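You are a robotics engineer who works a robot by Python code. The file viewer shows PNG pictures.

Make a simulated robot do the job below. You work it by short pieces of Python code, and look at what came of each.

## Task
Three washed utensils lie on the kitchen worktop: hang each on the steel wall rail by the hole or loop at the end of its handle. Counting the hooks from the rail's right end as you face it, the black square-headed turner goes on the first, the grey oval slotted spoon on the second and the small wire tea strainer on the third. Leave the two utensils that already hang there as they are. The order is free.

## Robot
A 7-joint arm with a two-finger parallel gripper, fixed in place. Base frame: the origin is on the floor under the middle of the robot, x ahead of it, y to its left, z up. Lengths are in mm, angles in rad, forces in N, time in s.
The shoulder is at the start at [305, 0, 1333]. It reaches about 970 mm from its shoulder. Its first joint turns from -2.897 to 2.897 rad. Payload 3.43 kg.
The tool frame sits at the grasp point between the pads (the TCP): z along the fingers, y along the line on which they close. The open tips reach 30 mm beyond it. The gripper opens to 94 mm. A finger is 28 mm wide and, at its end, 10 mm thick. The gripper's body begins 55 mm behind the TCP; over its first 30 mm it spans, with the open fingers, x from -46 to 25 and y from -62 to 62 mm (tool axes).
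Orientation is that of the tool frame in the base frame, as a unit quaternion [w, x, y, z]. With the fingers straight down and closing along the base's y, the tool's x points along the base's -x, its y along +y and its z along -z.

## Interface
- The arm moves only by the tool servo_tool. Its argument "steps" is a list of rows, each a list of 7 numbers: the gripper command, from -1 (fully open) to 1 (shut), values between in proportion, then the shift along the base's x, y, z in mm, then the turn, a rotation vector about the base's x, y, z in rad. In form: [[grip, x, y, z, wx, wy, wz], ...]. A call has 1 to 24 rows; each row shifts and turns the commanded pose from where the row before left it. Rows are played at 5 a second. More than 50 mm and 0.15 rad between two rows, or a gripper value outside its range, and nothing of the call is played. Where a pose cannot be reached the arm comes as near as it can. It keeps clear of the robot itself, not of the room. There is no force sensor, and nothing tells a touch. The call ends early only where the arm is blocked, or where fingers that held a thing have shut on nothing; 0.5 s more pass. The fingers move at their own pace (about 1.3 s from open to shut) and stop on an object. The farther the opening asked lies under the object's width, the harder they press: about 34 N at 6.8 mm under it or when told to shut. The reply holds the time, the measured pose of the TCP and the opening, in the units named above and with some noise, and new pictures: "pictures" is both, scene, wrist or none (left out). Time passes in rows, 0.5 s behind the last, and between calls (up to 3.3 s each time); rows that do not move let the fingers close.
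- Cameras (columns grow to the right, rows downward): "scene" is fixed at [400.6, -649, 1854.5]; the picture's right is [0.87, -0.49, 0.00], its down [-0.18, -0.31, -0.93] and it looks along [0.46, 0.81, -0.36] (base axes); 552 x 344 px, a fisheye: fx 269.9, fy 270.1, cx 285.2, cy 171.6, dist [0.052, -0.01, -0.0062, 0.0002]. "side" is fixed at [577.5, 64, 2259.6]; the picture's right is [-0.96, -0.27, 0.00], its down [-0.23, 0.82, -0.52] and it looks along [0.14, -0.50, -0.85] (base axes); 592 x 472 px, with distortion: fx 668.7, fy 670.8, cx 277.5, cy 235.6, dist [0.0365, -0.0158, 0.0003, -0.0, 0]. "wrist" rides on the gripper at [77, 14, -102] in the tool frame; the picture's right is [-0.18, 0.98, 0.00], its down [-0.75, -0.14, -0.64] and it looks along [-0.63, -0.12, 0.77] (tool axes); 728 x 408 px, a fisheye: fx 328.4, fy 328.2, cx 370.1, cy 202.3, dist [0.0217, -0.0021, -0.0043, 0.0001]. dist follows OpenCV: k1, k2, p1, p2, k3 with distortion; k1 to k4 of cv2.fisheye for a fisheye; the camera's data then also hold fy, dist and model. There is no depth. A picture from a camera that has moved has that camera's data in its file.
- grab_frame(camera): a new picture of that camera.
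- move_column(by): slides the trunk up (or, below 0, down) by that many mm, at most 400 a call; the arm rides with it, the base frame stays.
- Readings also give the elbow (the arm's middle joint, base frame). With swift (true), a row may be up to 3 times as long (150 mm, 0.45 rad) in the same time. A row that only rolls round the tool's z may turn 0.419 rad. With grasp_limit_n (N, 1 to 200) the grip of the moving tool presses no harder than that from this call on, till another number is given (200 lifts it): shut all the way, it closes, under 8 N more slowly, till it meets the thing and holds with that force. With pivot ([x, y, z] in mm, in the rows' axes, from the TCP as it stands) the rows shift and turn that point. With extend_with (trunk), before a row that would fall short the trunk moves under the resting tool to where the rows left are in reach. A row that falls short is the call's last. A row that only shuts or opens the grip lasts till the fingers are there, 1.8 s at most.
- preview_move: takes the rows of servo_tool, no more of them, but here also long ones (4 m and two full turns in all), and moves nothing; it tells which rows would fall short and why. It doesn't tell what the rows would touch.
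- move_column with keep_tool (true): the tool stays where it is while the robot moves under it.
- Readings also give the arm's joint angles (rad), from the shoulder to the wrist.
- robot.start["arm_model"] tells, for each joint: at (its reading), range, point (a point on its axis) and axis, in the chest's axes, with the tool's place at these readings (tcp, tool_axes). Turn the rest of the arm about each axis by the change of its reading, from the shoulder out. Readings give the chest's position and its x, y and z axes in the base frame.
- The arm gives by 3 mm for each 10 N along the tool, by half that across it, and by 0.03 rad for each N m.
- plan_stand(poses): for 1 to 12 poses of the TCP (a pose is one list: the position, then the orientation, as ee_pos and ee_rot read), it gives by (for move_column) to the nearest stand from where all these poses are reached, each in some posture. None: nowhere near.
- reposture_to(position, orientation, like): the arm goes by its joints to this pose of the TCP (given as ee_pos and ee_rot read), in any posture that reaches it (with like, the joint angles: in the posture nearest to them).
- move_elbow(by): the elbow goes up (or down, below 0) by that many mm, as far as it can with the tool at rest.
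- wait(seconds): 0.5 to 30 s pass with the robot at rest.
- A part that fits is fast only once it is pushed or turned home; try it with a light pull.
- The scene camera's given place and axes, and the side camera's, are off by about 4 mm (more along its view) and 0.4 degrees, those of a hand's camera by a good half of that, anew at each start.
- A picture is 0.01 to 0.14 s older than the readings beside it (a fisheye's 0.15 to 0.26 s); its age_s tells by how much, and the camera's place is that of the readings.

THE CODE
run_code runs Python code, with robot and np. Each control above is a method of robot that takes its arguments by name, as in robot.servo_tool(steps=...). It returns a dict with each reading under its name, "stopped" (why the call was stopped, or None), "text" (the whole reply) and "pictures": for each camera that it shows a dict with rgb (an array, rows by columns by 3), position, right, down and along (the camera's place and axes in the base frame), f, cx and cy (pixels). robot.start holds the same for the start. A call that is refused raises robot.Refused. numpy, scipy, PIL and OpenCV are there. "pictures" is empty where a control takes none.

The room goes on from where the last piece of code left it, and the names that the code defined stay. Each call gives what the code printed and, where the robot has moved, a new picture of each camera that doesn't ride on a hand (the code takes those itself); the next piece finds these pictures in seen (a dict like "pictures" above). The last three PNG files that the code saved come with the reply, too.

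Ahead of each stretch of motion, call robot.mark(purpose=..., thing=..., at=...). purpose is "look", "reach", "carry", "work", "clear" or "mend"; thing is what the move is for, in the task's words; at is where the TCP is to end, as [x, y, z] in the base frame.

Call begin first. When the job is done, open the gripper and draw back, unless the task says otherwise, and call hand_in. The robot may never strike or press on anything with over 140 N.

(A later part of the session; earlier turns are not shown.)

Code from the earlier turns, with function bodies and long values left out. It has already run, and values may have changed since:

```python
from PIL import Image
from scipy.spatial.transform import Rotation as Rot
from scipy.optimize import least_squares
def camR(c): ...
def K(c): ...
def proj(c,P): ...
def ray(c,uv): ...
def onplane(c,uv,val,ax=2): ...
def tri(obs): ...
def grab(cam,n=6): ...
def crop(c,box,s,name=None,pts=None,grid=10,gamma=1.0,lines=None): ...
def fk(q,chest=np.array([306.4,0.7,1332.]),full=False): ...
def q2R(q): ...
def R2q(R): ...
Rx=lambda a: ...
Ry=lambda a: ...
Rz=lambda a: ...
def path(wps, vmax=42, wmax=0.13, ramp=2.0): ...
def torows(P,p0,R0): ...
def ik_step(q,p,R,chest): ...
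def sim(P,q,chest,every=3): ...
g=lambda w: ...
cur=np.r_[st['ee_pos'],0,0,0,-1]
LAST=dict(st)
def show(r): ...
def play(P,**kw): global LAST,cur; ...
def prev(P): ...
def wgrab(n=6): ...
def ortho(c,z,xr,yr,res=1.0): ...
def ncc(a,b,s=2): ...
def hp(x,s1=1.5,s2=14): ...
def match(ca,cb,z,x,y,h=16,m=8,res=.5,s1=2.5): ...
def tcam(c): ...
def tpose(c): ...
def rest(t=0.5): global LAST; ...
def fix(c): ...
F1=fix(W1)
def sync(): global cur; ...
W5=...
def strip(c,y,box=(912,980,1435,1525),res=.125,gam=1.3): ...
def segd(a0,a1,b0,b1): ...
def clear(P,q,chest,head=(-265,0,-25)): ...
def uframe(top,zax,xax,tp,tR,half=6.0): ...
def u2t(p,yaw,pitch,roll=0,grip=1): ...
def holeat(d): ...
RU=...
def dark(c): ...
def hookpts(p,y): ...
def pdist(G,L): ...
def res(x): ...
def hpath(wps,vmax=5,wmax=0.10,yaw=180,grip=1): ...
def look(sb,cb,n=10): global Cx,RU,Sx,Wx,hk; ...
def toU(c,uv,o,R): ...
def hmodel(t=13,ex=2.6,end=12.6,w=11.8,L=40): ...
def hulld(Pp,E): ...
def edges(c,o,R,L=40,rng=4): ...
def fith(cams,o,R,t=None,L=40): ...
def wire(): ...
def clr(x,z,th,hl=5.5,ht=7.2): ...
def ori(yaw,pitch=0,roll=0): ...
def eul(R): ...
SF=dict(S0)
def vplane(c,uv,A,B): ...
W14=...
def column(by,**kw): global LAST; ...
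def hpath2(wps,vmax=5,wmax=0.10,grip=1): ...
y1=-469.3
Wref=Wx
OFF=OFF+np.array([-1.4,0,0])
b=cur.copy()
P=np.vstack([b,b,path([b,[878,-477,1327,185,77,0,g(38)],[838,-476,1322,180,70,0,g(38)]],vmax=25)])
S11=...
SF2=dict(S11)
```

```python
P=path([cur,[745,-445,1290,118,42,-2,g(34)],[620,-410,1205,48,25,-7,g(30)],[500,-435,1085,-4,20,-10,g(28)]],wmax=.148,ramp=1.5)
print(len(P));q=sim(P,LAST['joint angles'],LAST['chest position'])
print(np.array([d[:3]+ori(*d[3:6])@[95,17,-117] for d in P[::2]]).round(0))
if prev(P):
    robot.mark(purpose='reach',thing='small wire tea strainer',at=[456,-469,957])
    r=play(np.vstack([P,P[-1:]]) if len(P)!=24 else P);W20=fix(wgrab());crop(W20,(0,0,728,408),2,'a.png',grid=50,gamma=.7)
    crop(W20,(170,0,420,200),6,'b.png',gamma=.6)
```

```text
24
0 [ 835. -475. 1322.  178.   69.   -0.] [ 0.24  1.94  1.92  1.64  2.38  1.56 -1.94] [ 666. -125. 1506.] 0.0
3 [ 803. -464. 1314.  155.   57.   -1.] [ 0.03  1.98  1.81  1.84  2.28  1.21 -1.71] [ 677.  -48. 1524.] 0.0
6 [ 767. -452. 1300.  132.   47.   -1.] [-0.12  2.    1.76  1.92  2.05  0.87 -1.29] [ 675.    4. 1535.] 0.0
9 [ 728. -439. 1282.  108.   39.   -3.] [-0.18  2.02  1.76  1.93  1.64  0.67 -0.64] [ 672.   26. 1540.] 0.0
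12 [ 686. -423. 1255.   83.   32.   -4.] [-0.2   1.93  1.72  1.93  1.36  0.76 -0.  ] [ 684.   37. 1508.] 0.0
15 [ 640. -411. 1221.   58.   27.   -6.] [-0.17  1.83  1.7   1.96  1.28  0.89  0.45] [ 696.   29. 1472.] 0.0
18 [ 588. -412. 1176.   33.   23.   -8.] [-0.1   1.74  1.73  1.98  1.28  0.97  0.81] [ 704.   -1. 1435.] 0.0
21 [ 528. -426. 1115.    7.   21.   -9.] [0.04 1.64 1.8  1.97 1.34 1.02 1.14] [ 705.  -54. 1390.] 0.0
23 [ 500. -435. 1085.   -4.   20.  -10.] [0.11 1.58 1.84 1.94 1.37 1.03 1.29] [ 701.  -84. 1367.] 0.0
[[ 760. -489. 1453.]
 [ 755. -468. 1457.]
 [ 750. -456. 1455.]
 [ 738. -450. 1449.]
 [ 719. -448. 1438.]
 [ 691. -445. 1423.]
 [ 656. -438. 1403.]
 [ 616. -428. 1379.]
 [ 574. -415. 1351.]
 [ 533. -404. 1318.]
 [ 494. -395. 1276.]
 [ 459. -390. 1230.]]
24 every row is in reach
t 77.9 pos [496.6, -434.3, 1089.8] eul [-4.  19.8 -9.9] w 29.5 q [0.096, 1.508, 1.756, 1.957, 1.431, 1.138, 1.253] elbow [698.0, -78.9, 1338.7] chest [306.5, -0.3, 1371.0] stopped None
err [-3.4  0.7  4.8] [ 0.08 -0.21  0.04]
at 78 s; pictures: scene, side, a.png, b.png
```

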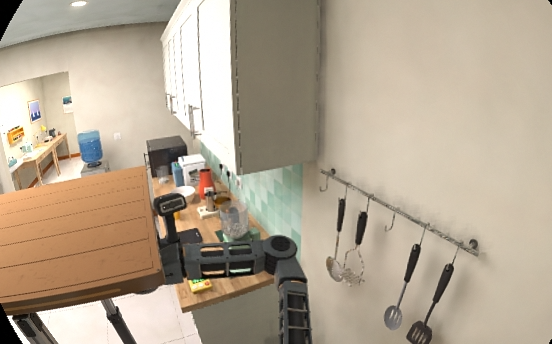

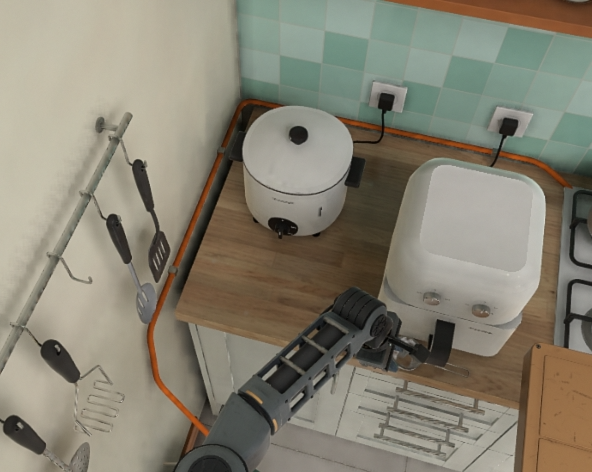

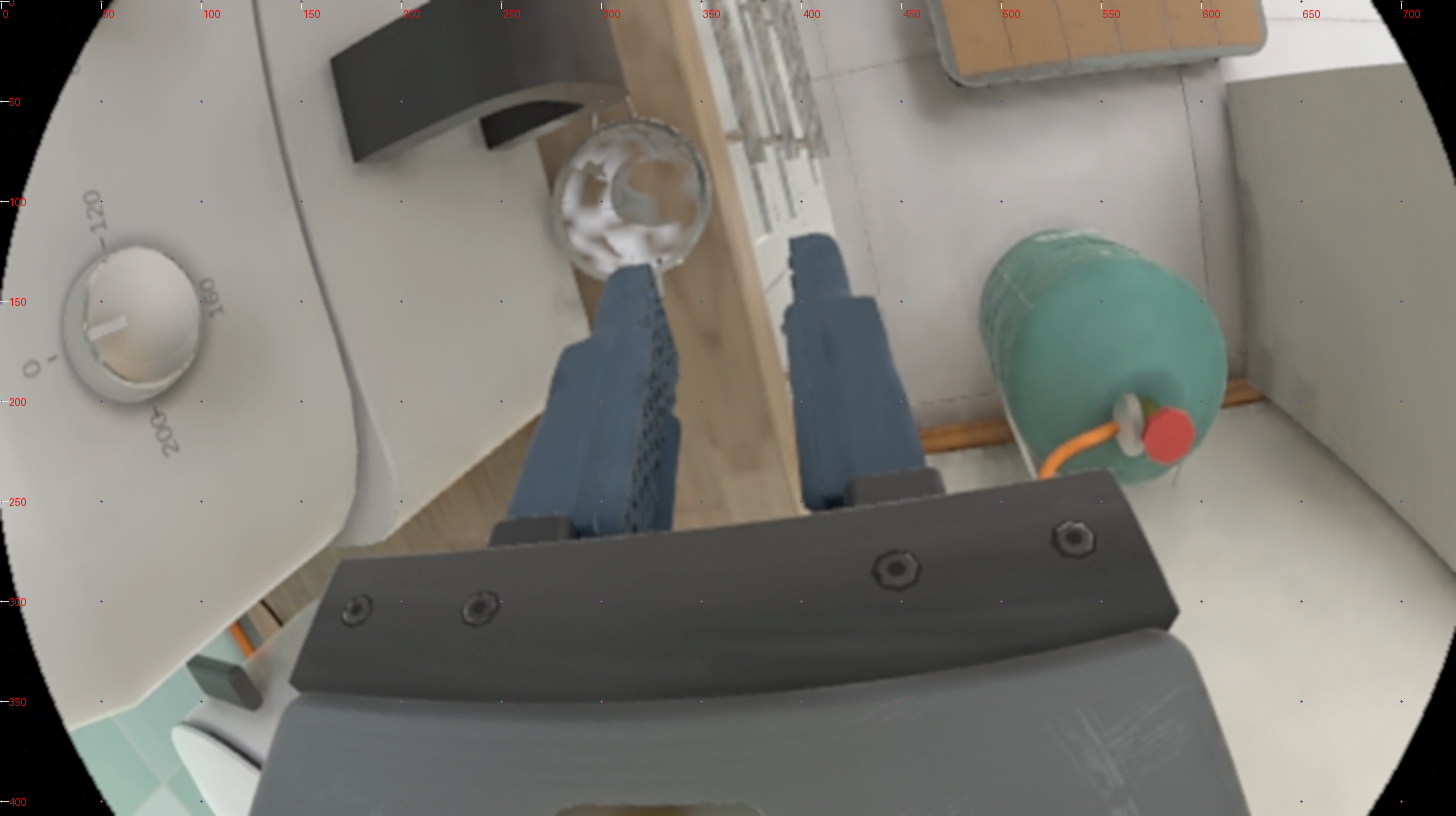

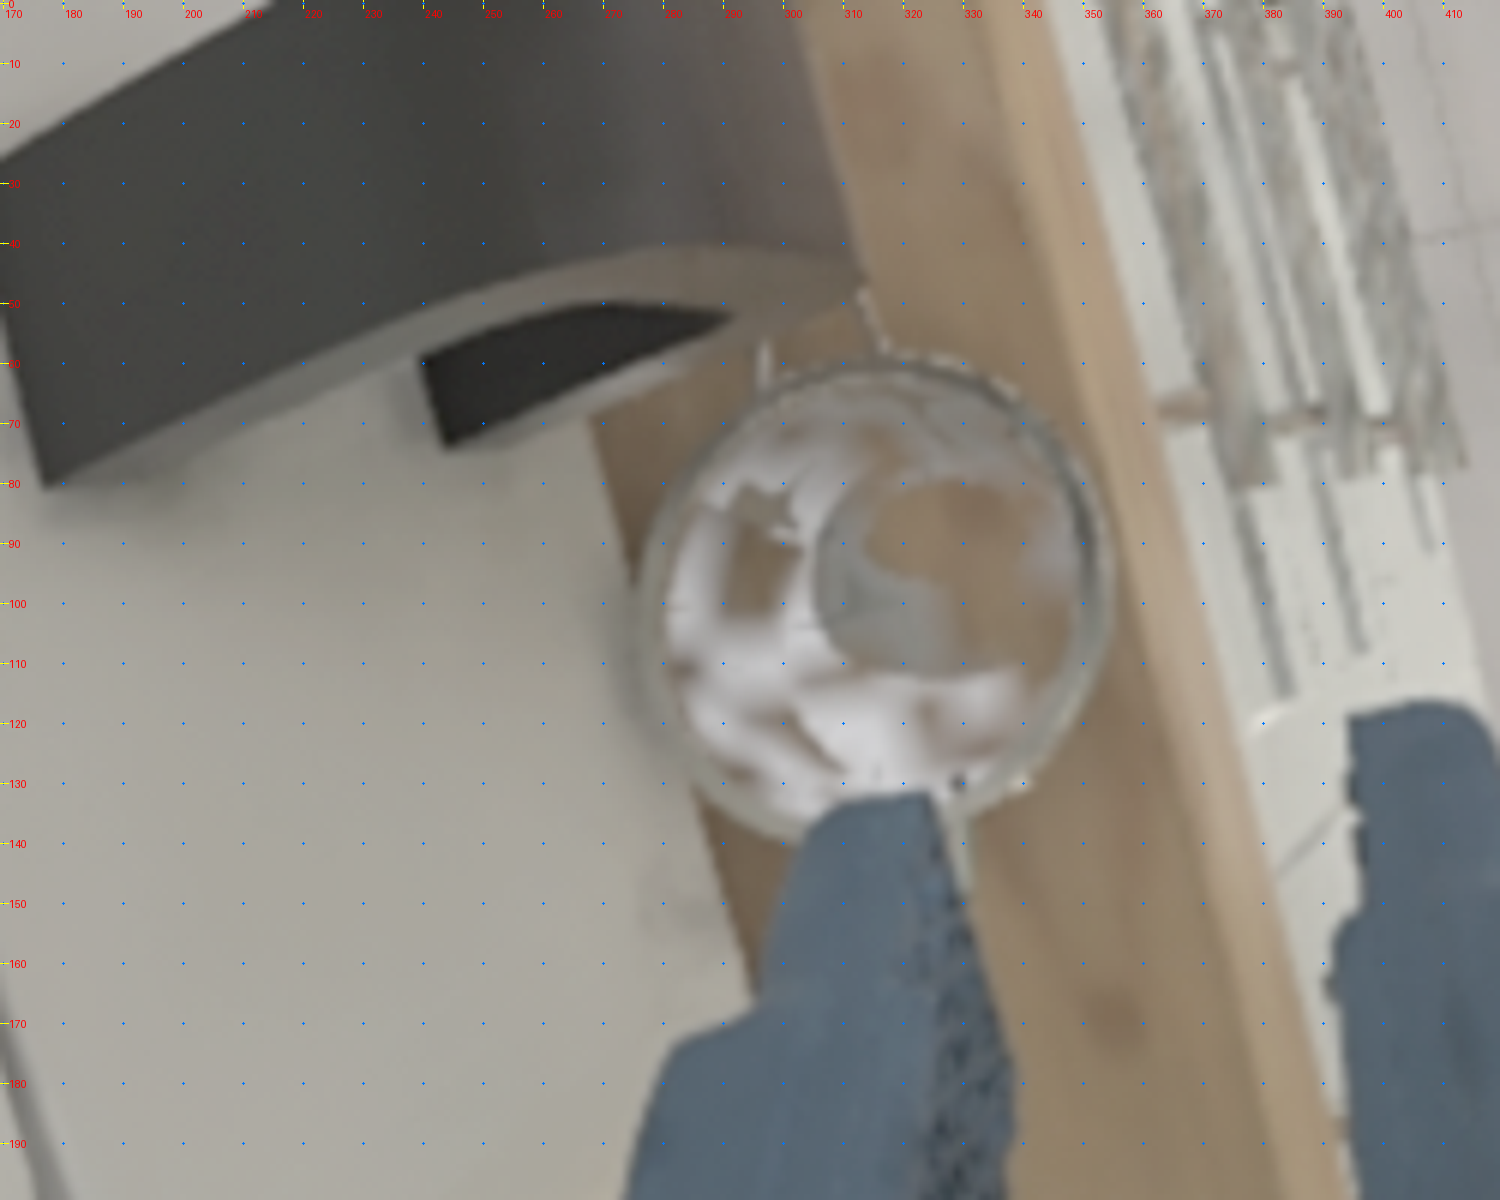

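```python
print('fh top',tri([(SF,(436.5,318.8)),(F1,(225.3,68)),(W20,(176.5,81))]),'low',tri([(SF,(429,333.5)),(F1,(257.7,78)),(W20,(243.5,74.3))]))
for xx in (412,417):
    print([onplane(W20,uv,xx,0).round(0) for uv in [(176.5,81),(220,59),(260,44),(285,40),(311,42),(313,49),(248,75)]])
    print([onplane(W14,uv,xx,0).round(0) for uv in [(604,3),(602,10),(587,15),(580,13),(571,2)]])
rimobs=[(W20,[(276.5,102),(280,83),(292,66.5),(318,59),(338,66),(350,80),(354,97),(351,113),(340,129),(300,138),(285,128),(278,115)]),
 (W14,[(556,1),(559.3,10),(559.3,20),(555,28.5),(546,32),(537,29.5),(529,23),(524,15),(521.5,5)]),
 (F1,[(276.5,104),(281,88),(293,78.5),(306,76.5),(320,80.5),(329,90),(331.5,103),(327,118),(317,128),(303,131.5),(288,127),(279,117)]),
 (SF,[(390,353),(392,343),(398,337),(405,335.7),(414,339.5),(420,347),(421.7,356),(418,365),(408,369.7),(399,367.5),(392,361)])]
def rimres(x):
    R=ori(0,x[3],x[4]);out=[]
    for k,(c,uvs) in enumerate(rimobs):
        out+= [np.linalg.norm(toU(c,uv,x[:3]+np.r_[x[6+2*k:8+2*k],0],R))-x[5] for uv in uvs]
    return np.r_[np.array(out)/.5,x[6:]/np.array([1,1,2,2,2,2,1,1])]
so=least_squares(rimres,np.r_[452,-506,940,-12,0,34,np.zeros(8)]);print(so.x,np.std(so.fun),np.sqrt(np.diag(np.linalg.inv(so.jac.T@so.jac)))[:6])
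RC=so.x[:3];RR=ori(0,so.x[3],so.x[4])
for c,uvs in [(SF,[(468.3,373),(464,367.5),(463,376),(447,363),(445,369),(421,362),(385,345.5)]),(F1,[(293.5,8.3),(287.5,16),(299,16),(293,77),(308,141.7)]),(W20,[(297,63),(317,58),(297,57),(313.3,49)])]:
    print([toU(c,uv,RC,RR)[:2].round(1) for uv in uvs])
```

```text
fh top (array([ 419.252, -540.014, 1059.843]), [1.5, 2.6, 1.5]) low (array([ 419.442, -539.116,  988.94 ]), [1.7, 2.9, 1.3])
[array([ 412., -570., 1029.]), array([ 412., -527., 1028.]), array([ 412., -500., 1020.]), array([ 412., -489., 1005.]), array([ 412., -485.,  970.]), array([ 412., -497.,  940.]), array([ 412., -572.,  932.])]
[array([ 412., -485., 1032.]), array([ 412., -477., 1022.]), array([ 412., -477.,  985.]), array([ 412., -482.,  971.]), array([ 412., -501.,  961.])]
[array([ 417., -552., 1047.]), array([ 417., -514., 1045.]), array([ 417., -489., 1039.]), array([ 417., -480., 1025.]), array([ 417., -476.,  994.]), array([ 417., -487.,  966.]), array([ 417., -554.,  959.])]
[array([ 417., -485., 1039.]), array([ 417., -477., 1029.]), array([ 417., -477.,  992.]), array([ 417., -482.,  978.]), array([ 417., -500.,  968.])]
[ 454.317 -504.318  947.176  -12.331   -6.957   34.779   -0.392   -1.115    0.751   -2.604   -3.304   -1.308    1.03     2.093] 1.3641053098583622 [0.678 0.9   1.675 0.528 0.689 0.195]
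[array([137.3,   2.3]), array([126.4,  -6.1]), array([127.1,  12. ]), array([89.1, -4.1]), array([87. ,  9.6]), array([34.3, 11.1]), array([-46.9,   1.1])]
[array([142.8,   0.5]), array([132.3,  -8.5]), array([128.1,   6.7]), array([ 40.2, -10. ]), array([-44.7,  -2.5])]
[array([35.8, -9.2]), array([34.6,  9.2]), array([41.3, -8.1]), array([43.8,  7.6])]
at 78 s; pictures: none, as the robot has not moved
```

```python
Rg=ori(0,5,-15);rp=RC+RR@[0,33,0];tg=rp-18*Rg[:,2];O2=np.array([-2.5,0.8,3.8]);print(rp,tg)
P=path([cur,np.r_[tg-65*Rg[:,2]-O2+[8,0,0],-1,10,-14,g(28)],np.r_[tg-28*Rg[:,2]-O2,0,5,-15,g(28)]],vmax=25)
if prev(P):
    r=play(np.vstack([P,P[-1:]]));W21=fix(wgrab());print(W21['tp'])
    t=np.linspace(0,2*np.pi,49);ring=np.c_[np.cos(t),np.sin(t),0*t]
    crop(W21,(0,0,728,408),2,'a.png',grid=50,gamma=.7)
    crop(W21,(190,0,440,240),5,'b.png',gamma=.6,pts=proj(W21,RC+34.8*ring@RR.T))
```

```text
[ 454.317 -471.561  943.179] [ 455.885 -466.92   960.5  ]
7 every row is in reach
t 79.6 pos [458.8, -459.5, 987.8] eul [ -0.1   5.3 -14.8] w 29.5 q [0.25, 1.422, 1.958, 2.0, 2.002, 1.04, 0.784] elbow [677.1, -135.3, 1295.4] chest [306.4, -0.5, 1371.0] stopped None
err [-2.   1.   4.2] [ 0.16  0.29 -0.2 ]
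[ 458.241 -458.848  987.295]
at 80 s; pictures: scene, side, a.png, b.png
```

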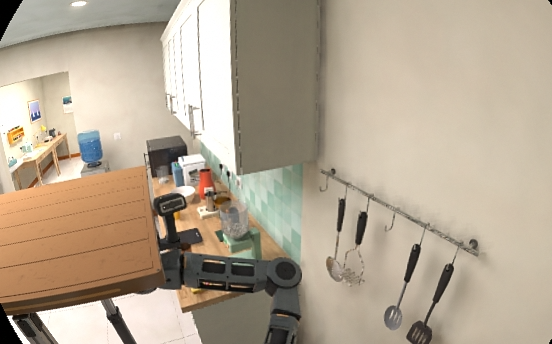

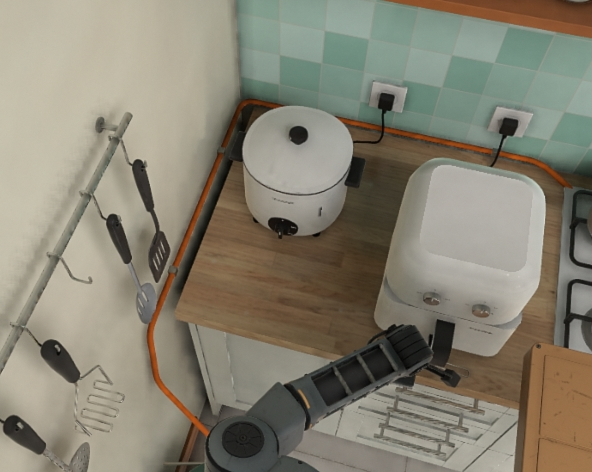

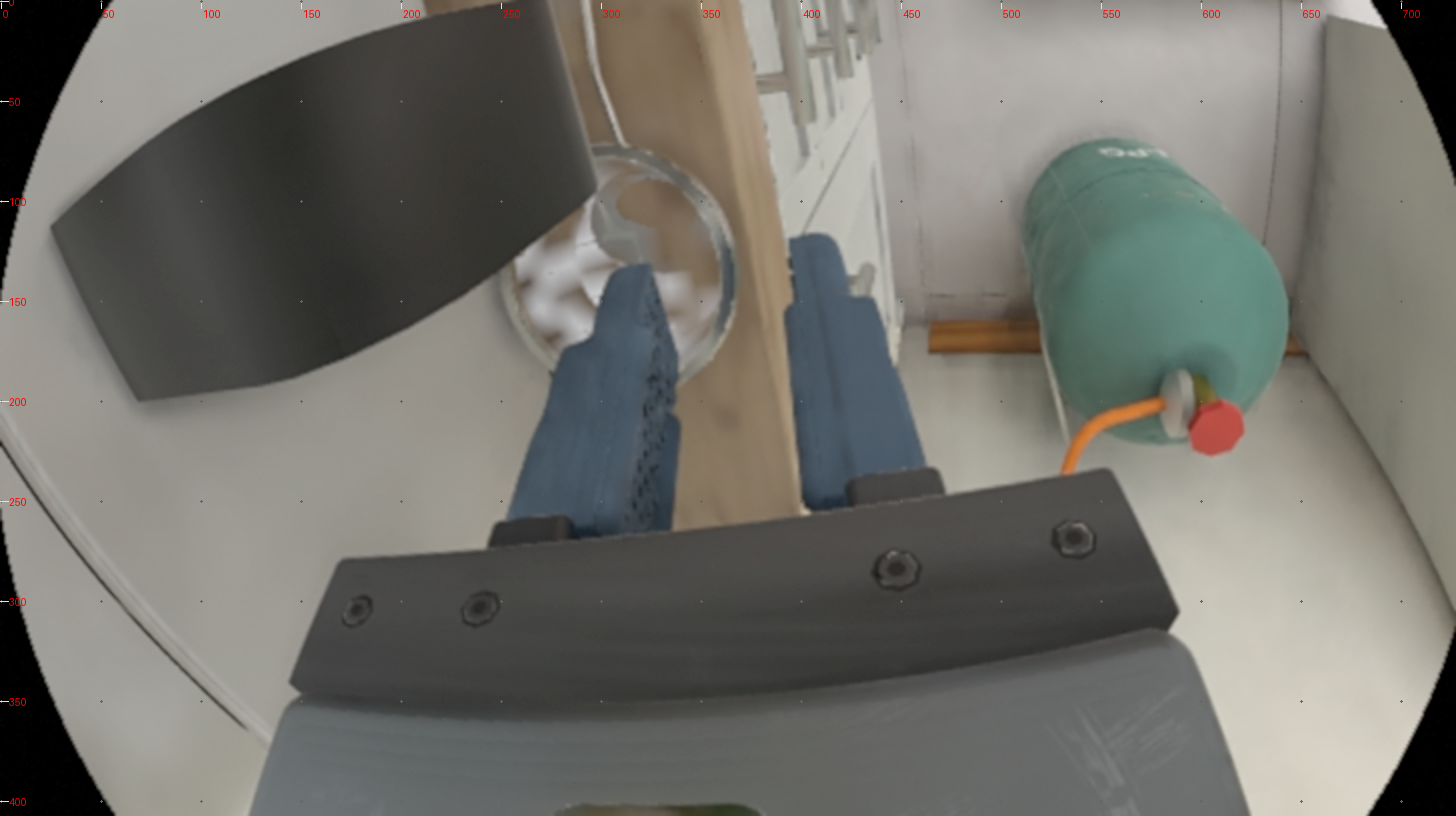

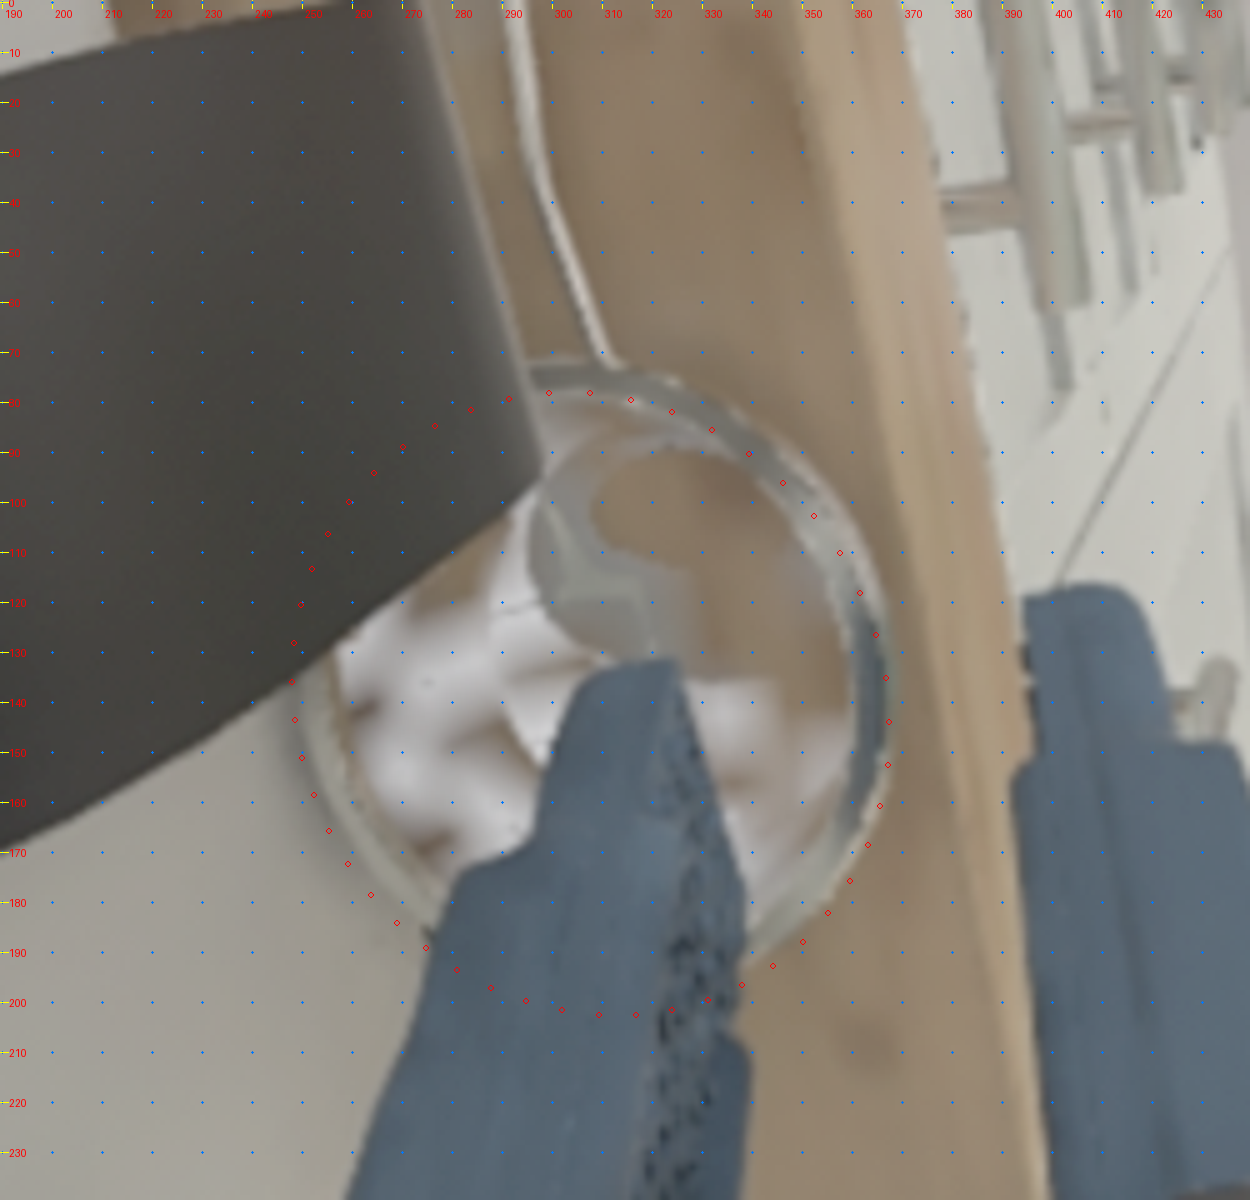

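```python
rimobs.append((W21,[(300,72),(320,75),(338,84.5),(353,99),(363,115),(367.3,135),(365.5,156),(358,175),(342,191),(273,185),(260,170),(252,153),(249.7,138)]))
def rimres(x):
    R=ori(0,x[3],x[4]);out=[]
    for k,(c,uvs) in enumerate(rimobs):
        out+= [(np.linalg.norm(toU(c,uv,x[:3]+np.r_[x[6+2*k:8+2*k],0],R))-x[5])/[.5,1,.7,1,.4][k] for uv in uvs]
    return np.r_[out,x[6:]/np.array([1,1,2,2,3,3,1.5,1.5,.7,.7]),((x[:3]+R@[138,0,0])[2]-911)/2]
so=least_squares(rimres,np.r_[452,-506,940,-12,0,34,np.zeros(10)]);print(so.x,np.std(so.fun))
RC=so.x[:3]+np.r_[so.x[14:16],0];RR=ori(0,so.x[3],so.x[4])
rp=RC+RR@[0,32,0];tg=rp-18*Rg[:,2];print(rp,tg)
P=path([cur,np.r_[tg-(W21['tp']-cur[:3]),0,5,-15,g(22)]],vmax=12)
if prev(P):
    r=play(np.vstack([P,P[-1:]]));W22=fix(wgrab());print(W22['tp'])
    crop(W22,(190,0,440,260),5,'b.png',gamma=.6,pts=proj(W22,RC+so.x[5]*ring@RR.T))
```

```text
[ 453.342 -505.44   944.569  -13.348   -6.189   35.335    0.382   -1.167    0.303   -1.755   -2.754   -0.961    1.656    2.041   -0.435    0.394] 0.9864909015251888
[ 452.907 -473.232  941.119] [ 454.475 -468.591  958.44 ]
5 every row is in reach
t 80.9 pos [454.4, -468.3, 959.6] eul [ -0.2   5.  -15.1] w 21.9 q [0.281, 1.377, 1.99, 1.939, 2.049, 1.016, 0.785] elbow [674.5, -141.6, 1279.3] chest [306.4, -0.5, 1371.0] stopped None
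err [-2.7  1.9  4.8] [-0.08 -0.04 -0.14]
[ 454.724 -469.416  958.337]
at 81 s; pictures: scene, side, b.png
```

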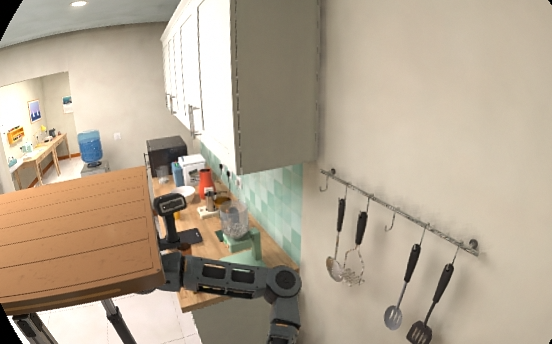

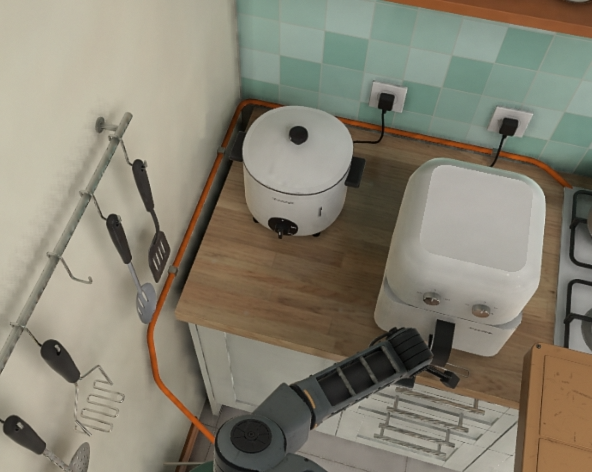

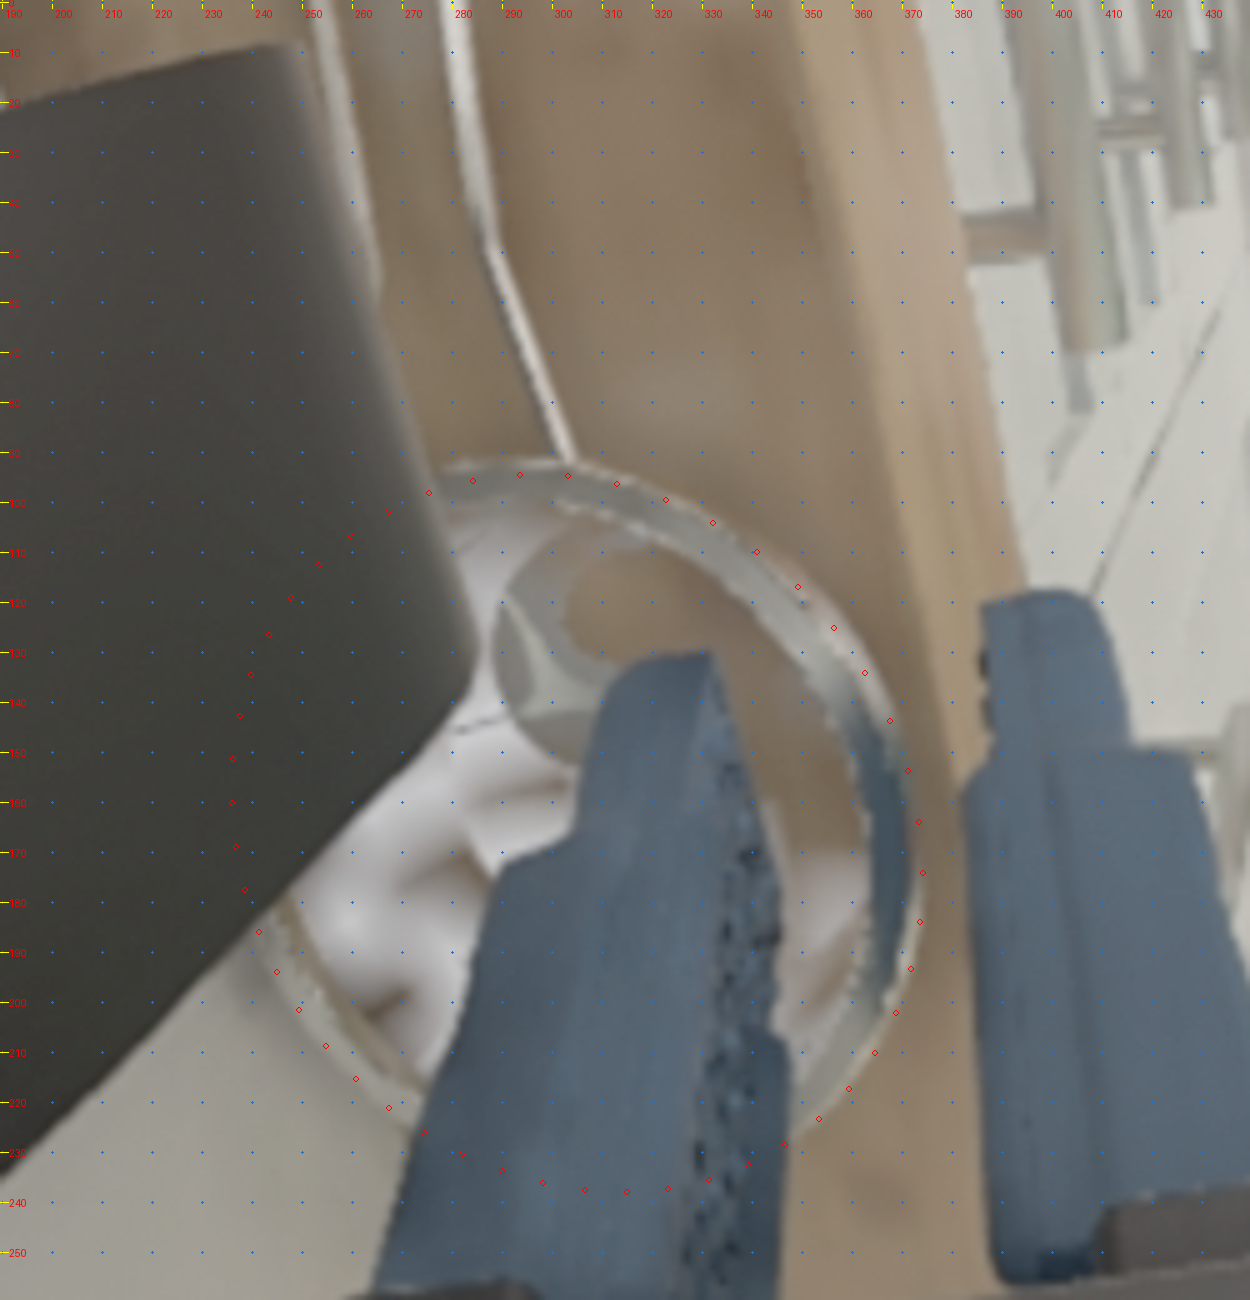

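```python
b=cur.copy();b[6]=1
r=play(np.array([b,b,b,b]),grasp_limit_n=22);W23=fix(wgrab());print(W23['tp'])
crop(W23,(190,0,440,260),5,'b.png',gamma=.6,pts=proj(W23,RC+so.x[5]*ring@RR.T))
```

```text
t 82.9 pos [454.7, -468.3, 959.9] eul [ -0.3   5.1 -15. ] w 6.8 q [0.281, 1.377, 1.988, 1.937, 2.042, 1.014, 0.791] elbow [674.5, -141.6, 1279.3] chest [306.4, -0.5, 1371.0] stopped None
err [-2.4  1.9  5.1] [ 0.04  0.05 -0.27]
[ 455.763 -468.519  958.963]
at 83 s; pictures: scene, side, b.png
```

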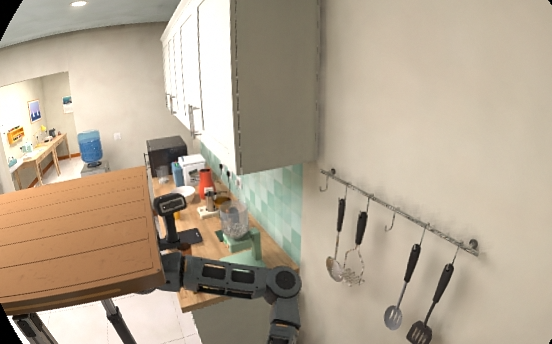

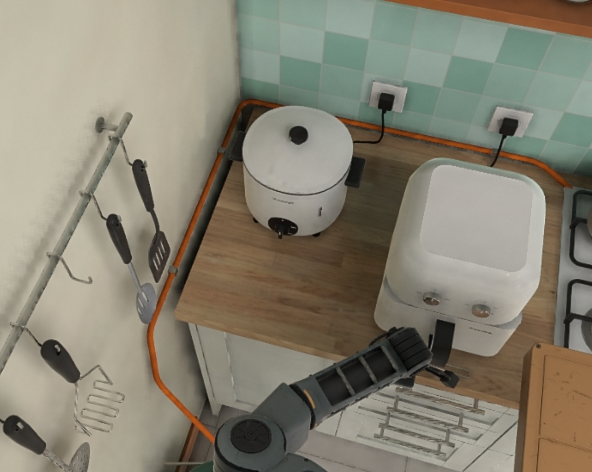

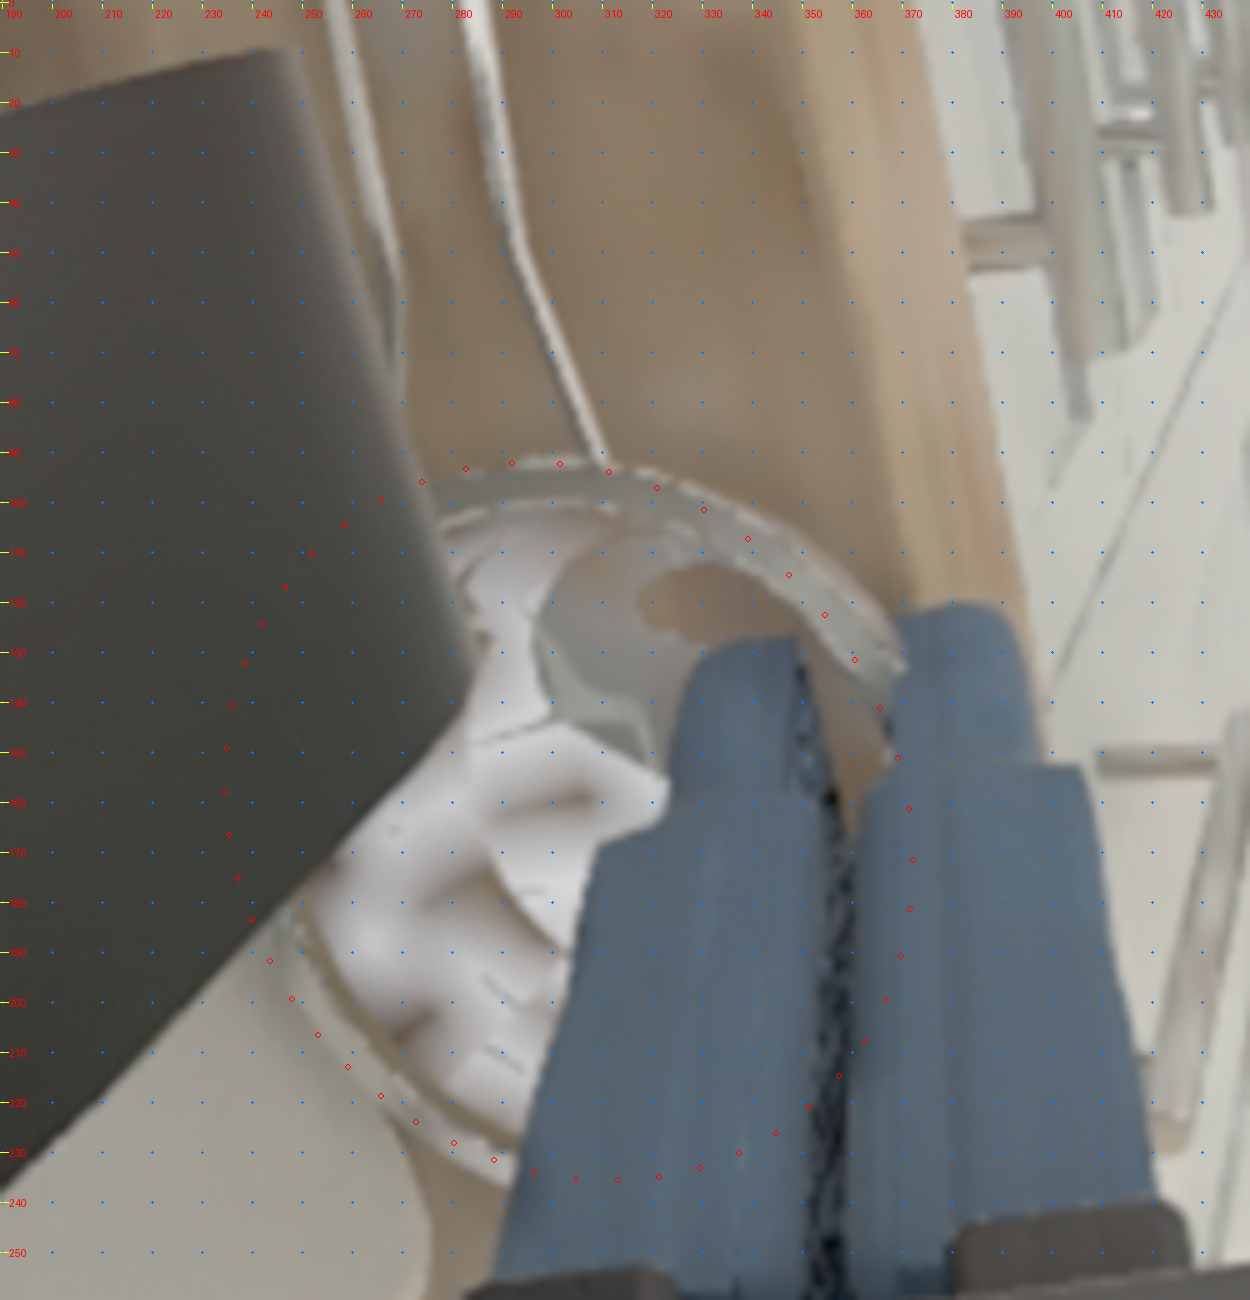

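```python
robot.mark(purpose='carry',thing='small wire tea strainer',at=[895,-305,1325])
c0=cur.copy();d=lambda x,y,z:c0+np.r_[x,y,z,0,0,0,0]
P=path([cur,d(6,3,8),d(60,7,14),d(125,10,32)],vmax=18,ramp=3)
if prev(P):
    r=play(P);W24=fix(wgrab());S12=grab('side',10);print(W24['tp'])
    crop(W24,(190,0,440,260),5,'b.png',gamma=.6,pts=proj(W23,RC+so.x[5]*ring@RR.T))
    crop(S12,(310,290,470,400),8,'a.png',gamma=.6)
```

```text
11 every row is in reach
t 85.4 pos [578.3, -458.9, 990.7] eul [ -0.3   5.1 -15. ] w 6.8 q [0.126, 1.473, 1.957, 1.813, 1.796, 0.949, 1.152] elbow [696.3, -83.2, 1316.6] chest [306.5, -0.3, 1371.0] stopped None
err [-3.8  1.3  3.9] [ 0.04  0.05 -0.27]
[ 579.619 -457.909  988.688]
at 85 s; pictures: scene, side, b.png, a.png
```

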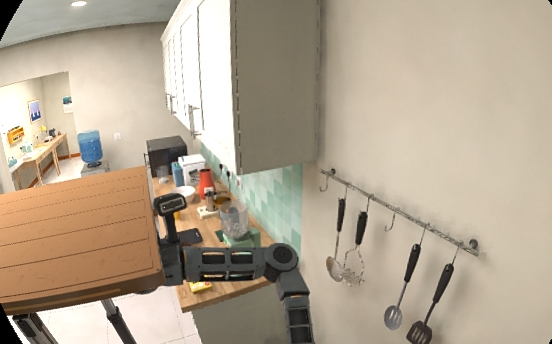

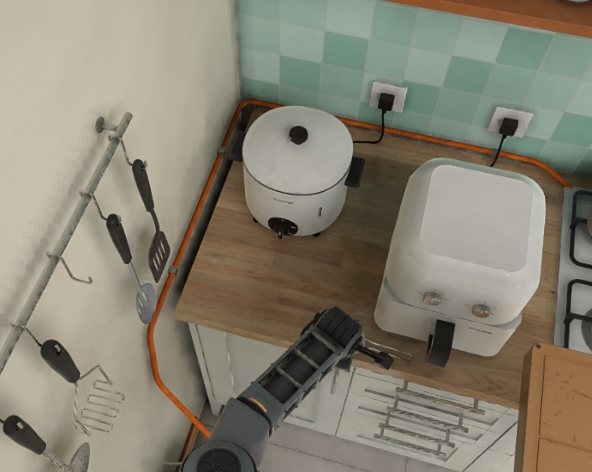

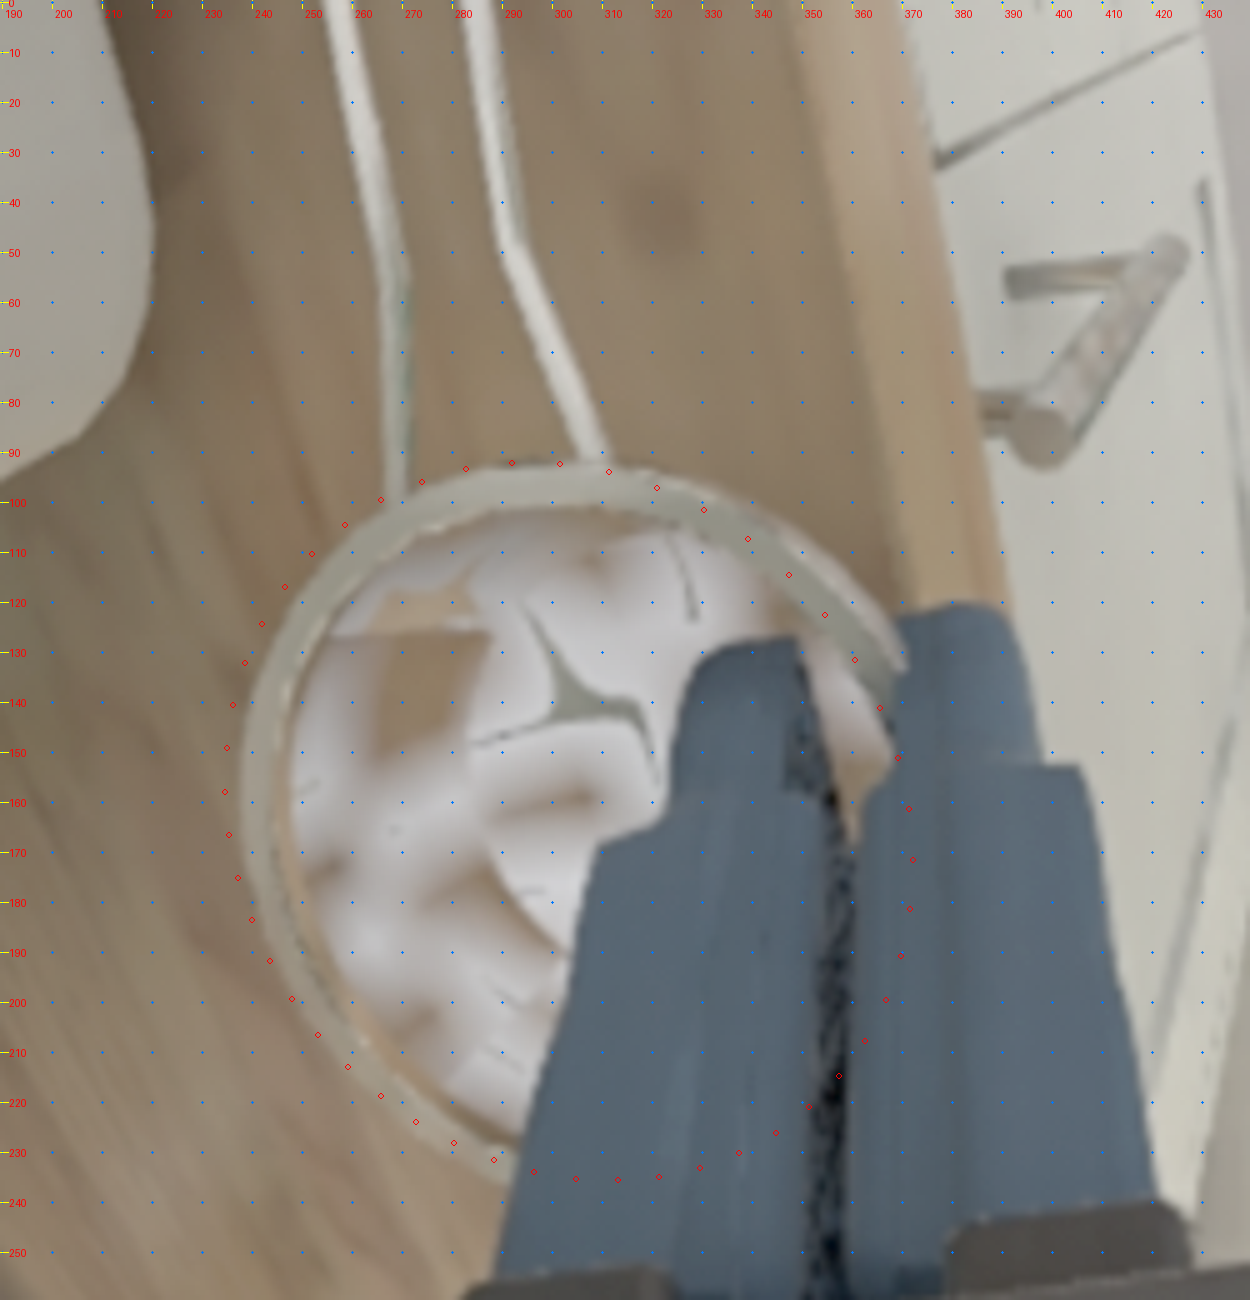

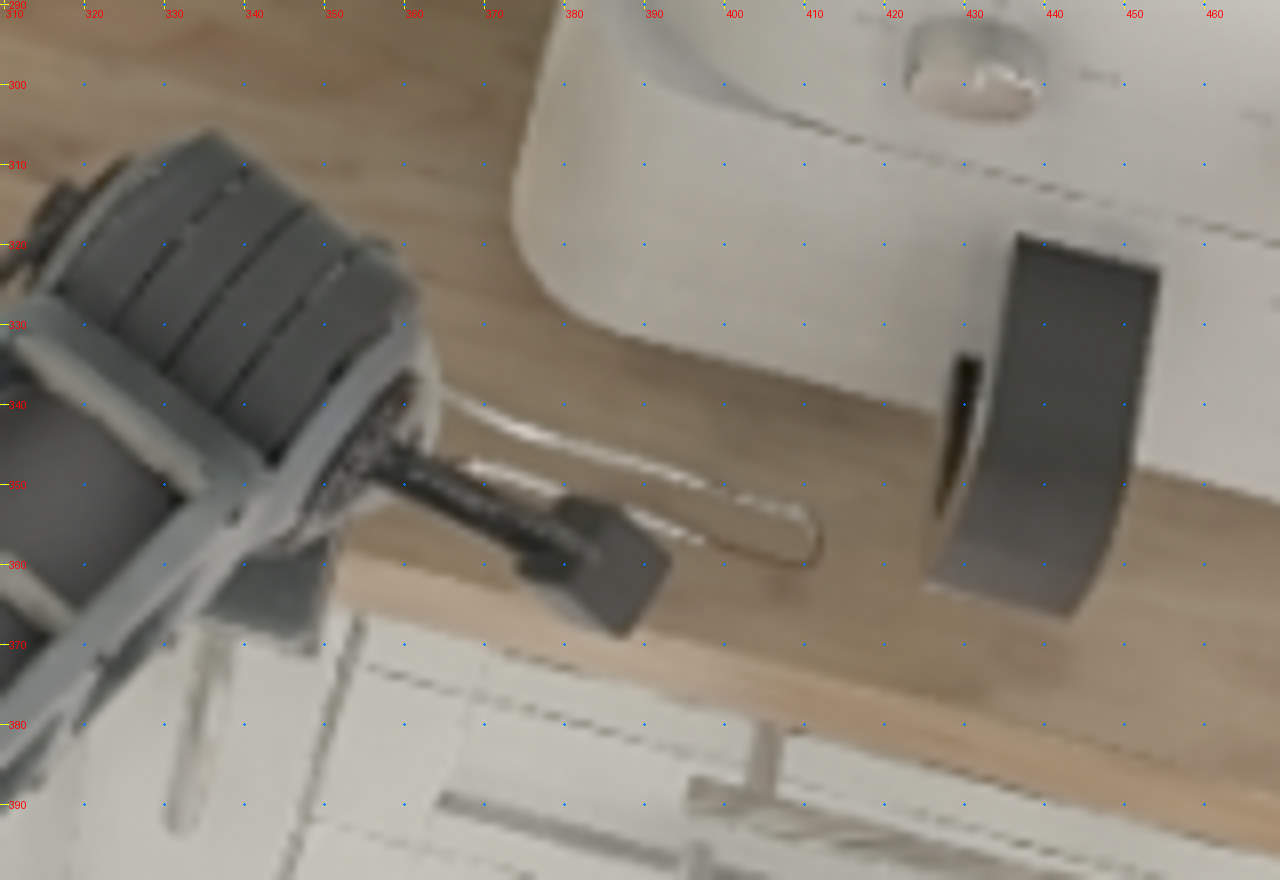

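```python
SG=dict(S12);SG['position']=SF['position']
rim=[(299,92.3),(283,94),(265,101.5),(252,115),(242,135),(237.7,156),(239.5,180),(248,203),(262,220),(276,231),(290,236.5),(318,95),(335,102.5),(350,114.5),(362,128)]
def pr(x):
    R=ori(x[5],x[3],x[4]);o=x[:3]
    out=[(np.linalg.norm(toU(W24,uv,o,R))-35.3)/.3 for uv in rim]
    out+=[(toU(W24,a,o,R)[1]+toU(W24,b,o,R)[1])/.5 for a,b in [((257.5,3),(285,1)),((268.3,55),(292.3,49)),((269,98),(309,91))]]
    e=toU(SG,(412,356.6),o,R);out+=[(e[0]-138)/1.5,(e[1]-2)/1.5]
    return np.r_[out,(x[3]+13.3)/2,(x[4]+6)/5]
s2=least_squares(pr,np.r_[RC+W24['tp']-W23['tp'],-13,-6,0]);print(s2.x,np.std(s2.fun))
RS=ori(s2.x[5],s2.x[3],s2.x[4]);print([toU(SG,uv,s2.x[:3],RS)[:2].round(1) for uv in [(408,353.3),(406.5,359.8),(395,349.5),(394,356)]])
Ut=W24['tR'].T@(s2.x[:3]+RS@[138,0,0]-W24['tp']);UR=W24['tR'].T@RS;print(Ut,np.degrees(Rot.from_matrix(UR).as_rotvec()))
OFF=np.array([-3.5,1.5,6.5]);y3=-268.9
end=u2t([905,y3,1486],180,58);print(end)
Pc=path([cur,[635,-425,1075,24,12,-14,1],[715,-365,1220,100,42,-10,1],[780,-320,1320,163,68,-4,1],end],vmax=46,wmax=.148,ramp=1.5)
print(len(Pc));print(np.array([np.r_[holeat(d),d[:3]] for d in Pc]).round(0))
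q=sim(Pc,LAST['joint angles'],LAST['chest position']);prev(Pc)
for te in (66,70,74,78):
    PP=np.vstack([Pc[1::2],Pc[-1:],[u2t([941,y3,1485],180,62),u2t([942,y3,1470],180,64),u2t([942,y3,1460],180,te)]]);print(te,end=' ');prev(PP)
sim(PP[-3:],q,LAST['chest position'],1)
```

```text
[ 576.27  -490.145  978.537  -15.685   -5.51     1.017] 1.7657982747069965
[array([131.1,  -7.7]), array([130.3,   6.7]), array([102. ,  -6.6]), array([102.4,   7.4])]
[130.652 -25.143  67.243] [ -9.568 -20.829  -0.316]
[ 821.608 -301.448 1362.413  188.746   79.165   -3.774    1.   ]
24
[[ 451. -499.  960.  589. -455.  999.]
 [ 478. -504. 1000.  611. -442. 1034.]
 [ 505. -509. 1037.  629. -429. 1065.]
 [ 530. -516. 1067.  642. -420. 1088.]
 [ 555. -523. 1095.  654. -411. 1108.]
 [ 580. -528. 1121.  664. -404. 1127.]
 [ 607. -531. 1146.  673. -397. 1143.]
 [ 634. -532. 1169.  681. -391. 1159.]
 [ 661. -530. 1193.  689. -385. 1173.]
 [ 689. -525. 1215.  696. -379. 1187.]
 [ 717. -517. 1237.  704. -373. 1201.]
 [ 744. -505. 1260.  712. -367. 1215.]
 [ 771. -490. 1282.  720. -361. 1229.]
 [ 796. -473. 1303.  729. -355. 1243.]
 [ 818. -453. 1324.  736. -349. 1256.]
 [ 838. -431. 1344.  744. -343. 1269.]
 [ 855. -408. 1364.  752. -338. 1281.]
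 [ 868. -384. 1383.  760. -332. 1293.]
 [ 879. -359. 1403.  769. -326. 1306.]
 [ 888. -336. 1422.  779. -321. 1319.]
 [ 894. -314. 1441.  790. -315. 1332.]
 [ 900. -293. 1461.  803. -309. 1345.]
 [ 904. -275. 1480.  817. -303. 1358.]
 [ 905. -269. 1486.  822. -301. 1362.]]
0 [ 589. -455.  999.    3.    6.  -15.] [0.1  1.48 1.95 1.81 1.78 0.95 1.13] [ 699.  -78. 1322.] 0.0
3 [ 642. -420. 1088.   29.   14.  -14.] [-0.07  1.57  1.81  1.88  1.63  1.01  0.85] [ 709.   -8. 1364.] 0.0
6 [ 673. -397. 1143.   55.   23.  -13.] [-0.21  1.6   1.71  1.95  1.61  0.97  0.49] [ 706.   48. 1380.] 0.0
9 [ 696. -379. 1187.   80.   34.  -11.] [-0.34  1.61  1.65  2.06  1.77  0.89  0.  ] [ 697.   97. 1386.] 0.0
12 [ 720. -361. 1229.  105.   44.  -10.] [-0.42  1.58  1.57  2.18  2.1   0.95 -0.57] [ 688.  128. 1377.] 0.0
15 [ 744. -343. 1269.  130.   54.   -7.] [-0.42  1.52  1.5   2.27  2.42  1.22 -1.04] [ 688.  128. 1355.] 0.0
18 [ 769. -326. 1306.  154.   64.   -4.] [-0.33  1.51  1.47  2.29  2.67  1.6  -1.38] [ 698.   91. 1354.] 0.0
21 [ 803. -309. 1345.  178.   75.   -4.] [-0.19  1.58  1.5   2.16  2.83  1.95 -1.55] [ 707.   38. 1378.] 0.0
23 [ 822. -301. 1362.  189.   79.   -4.] [-0.13  1.79  1.66  2.05  2.68  2.01 -1.8 ] [ 700.   12. 1458.] 0.002
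24 every row is in reach
66 16 every row is in reach
70 16 every row is in reach
74 16 every row is in reach
78 16 every row is in reach
0 [ 866. -301. 1356.  189.   83.   -3.] [-0.14  1.79  1.73  1.95  2.78  1.9  -1.8 ] [ 701.   15. 1454.] 0.0
1 [ 871. -301. 1338.  189.   85.   -3.] [-0.13  1.77  1.78  1.94  2.84  1.9  -1.83] [ 703.   12. 1444.] 0.0
2 [ 904. -301. 1314.  190.   99.   -1.] [ 0.03  1.92  2.18  1.82  2.86  1.86 -2.2 ] [ 689.  -43. 1491.] 0.0
at 85 s; pictures: scene, side
```

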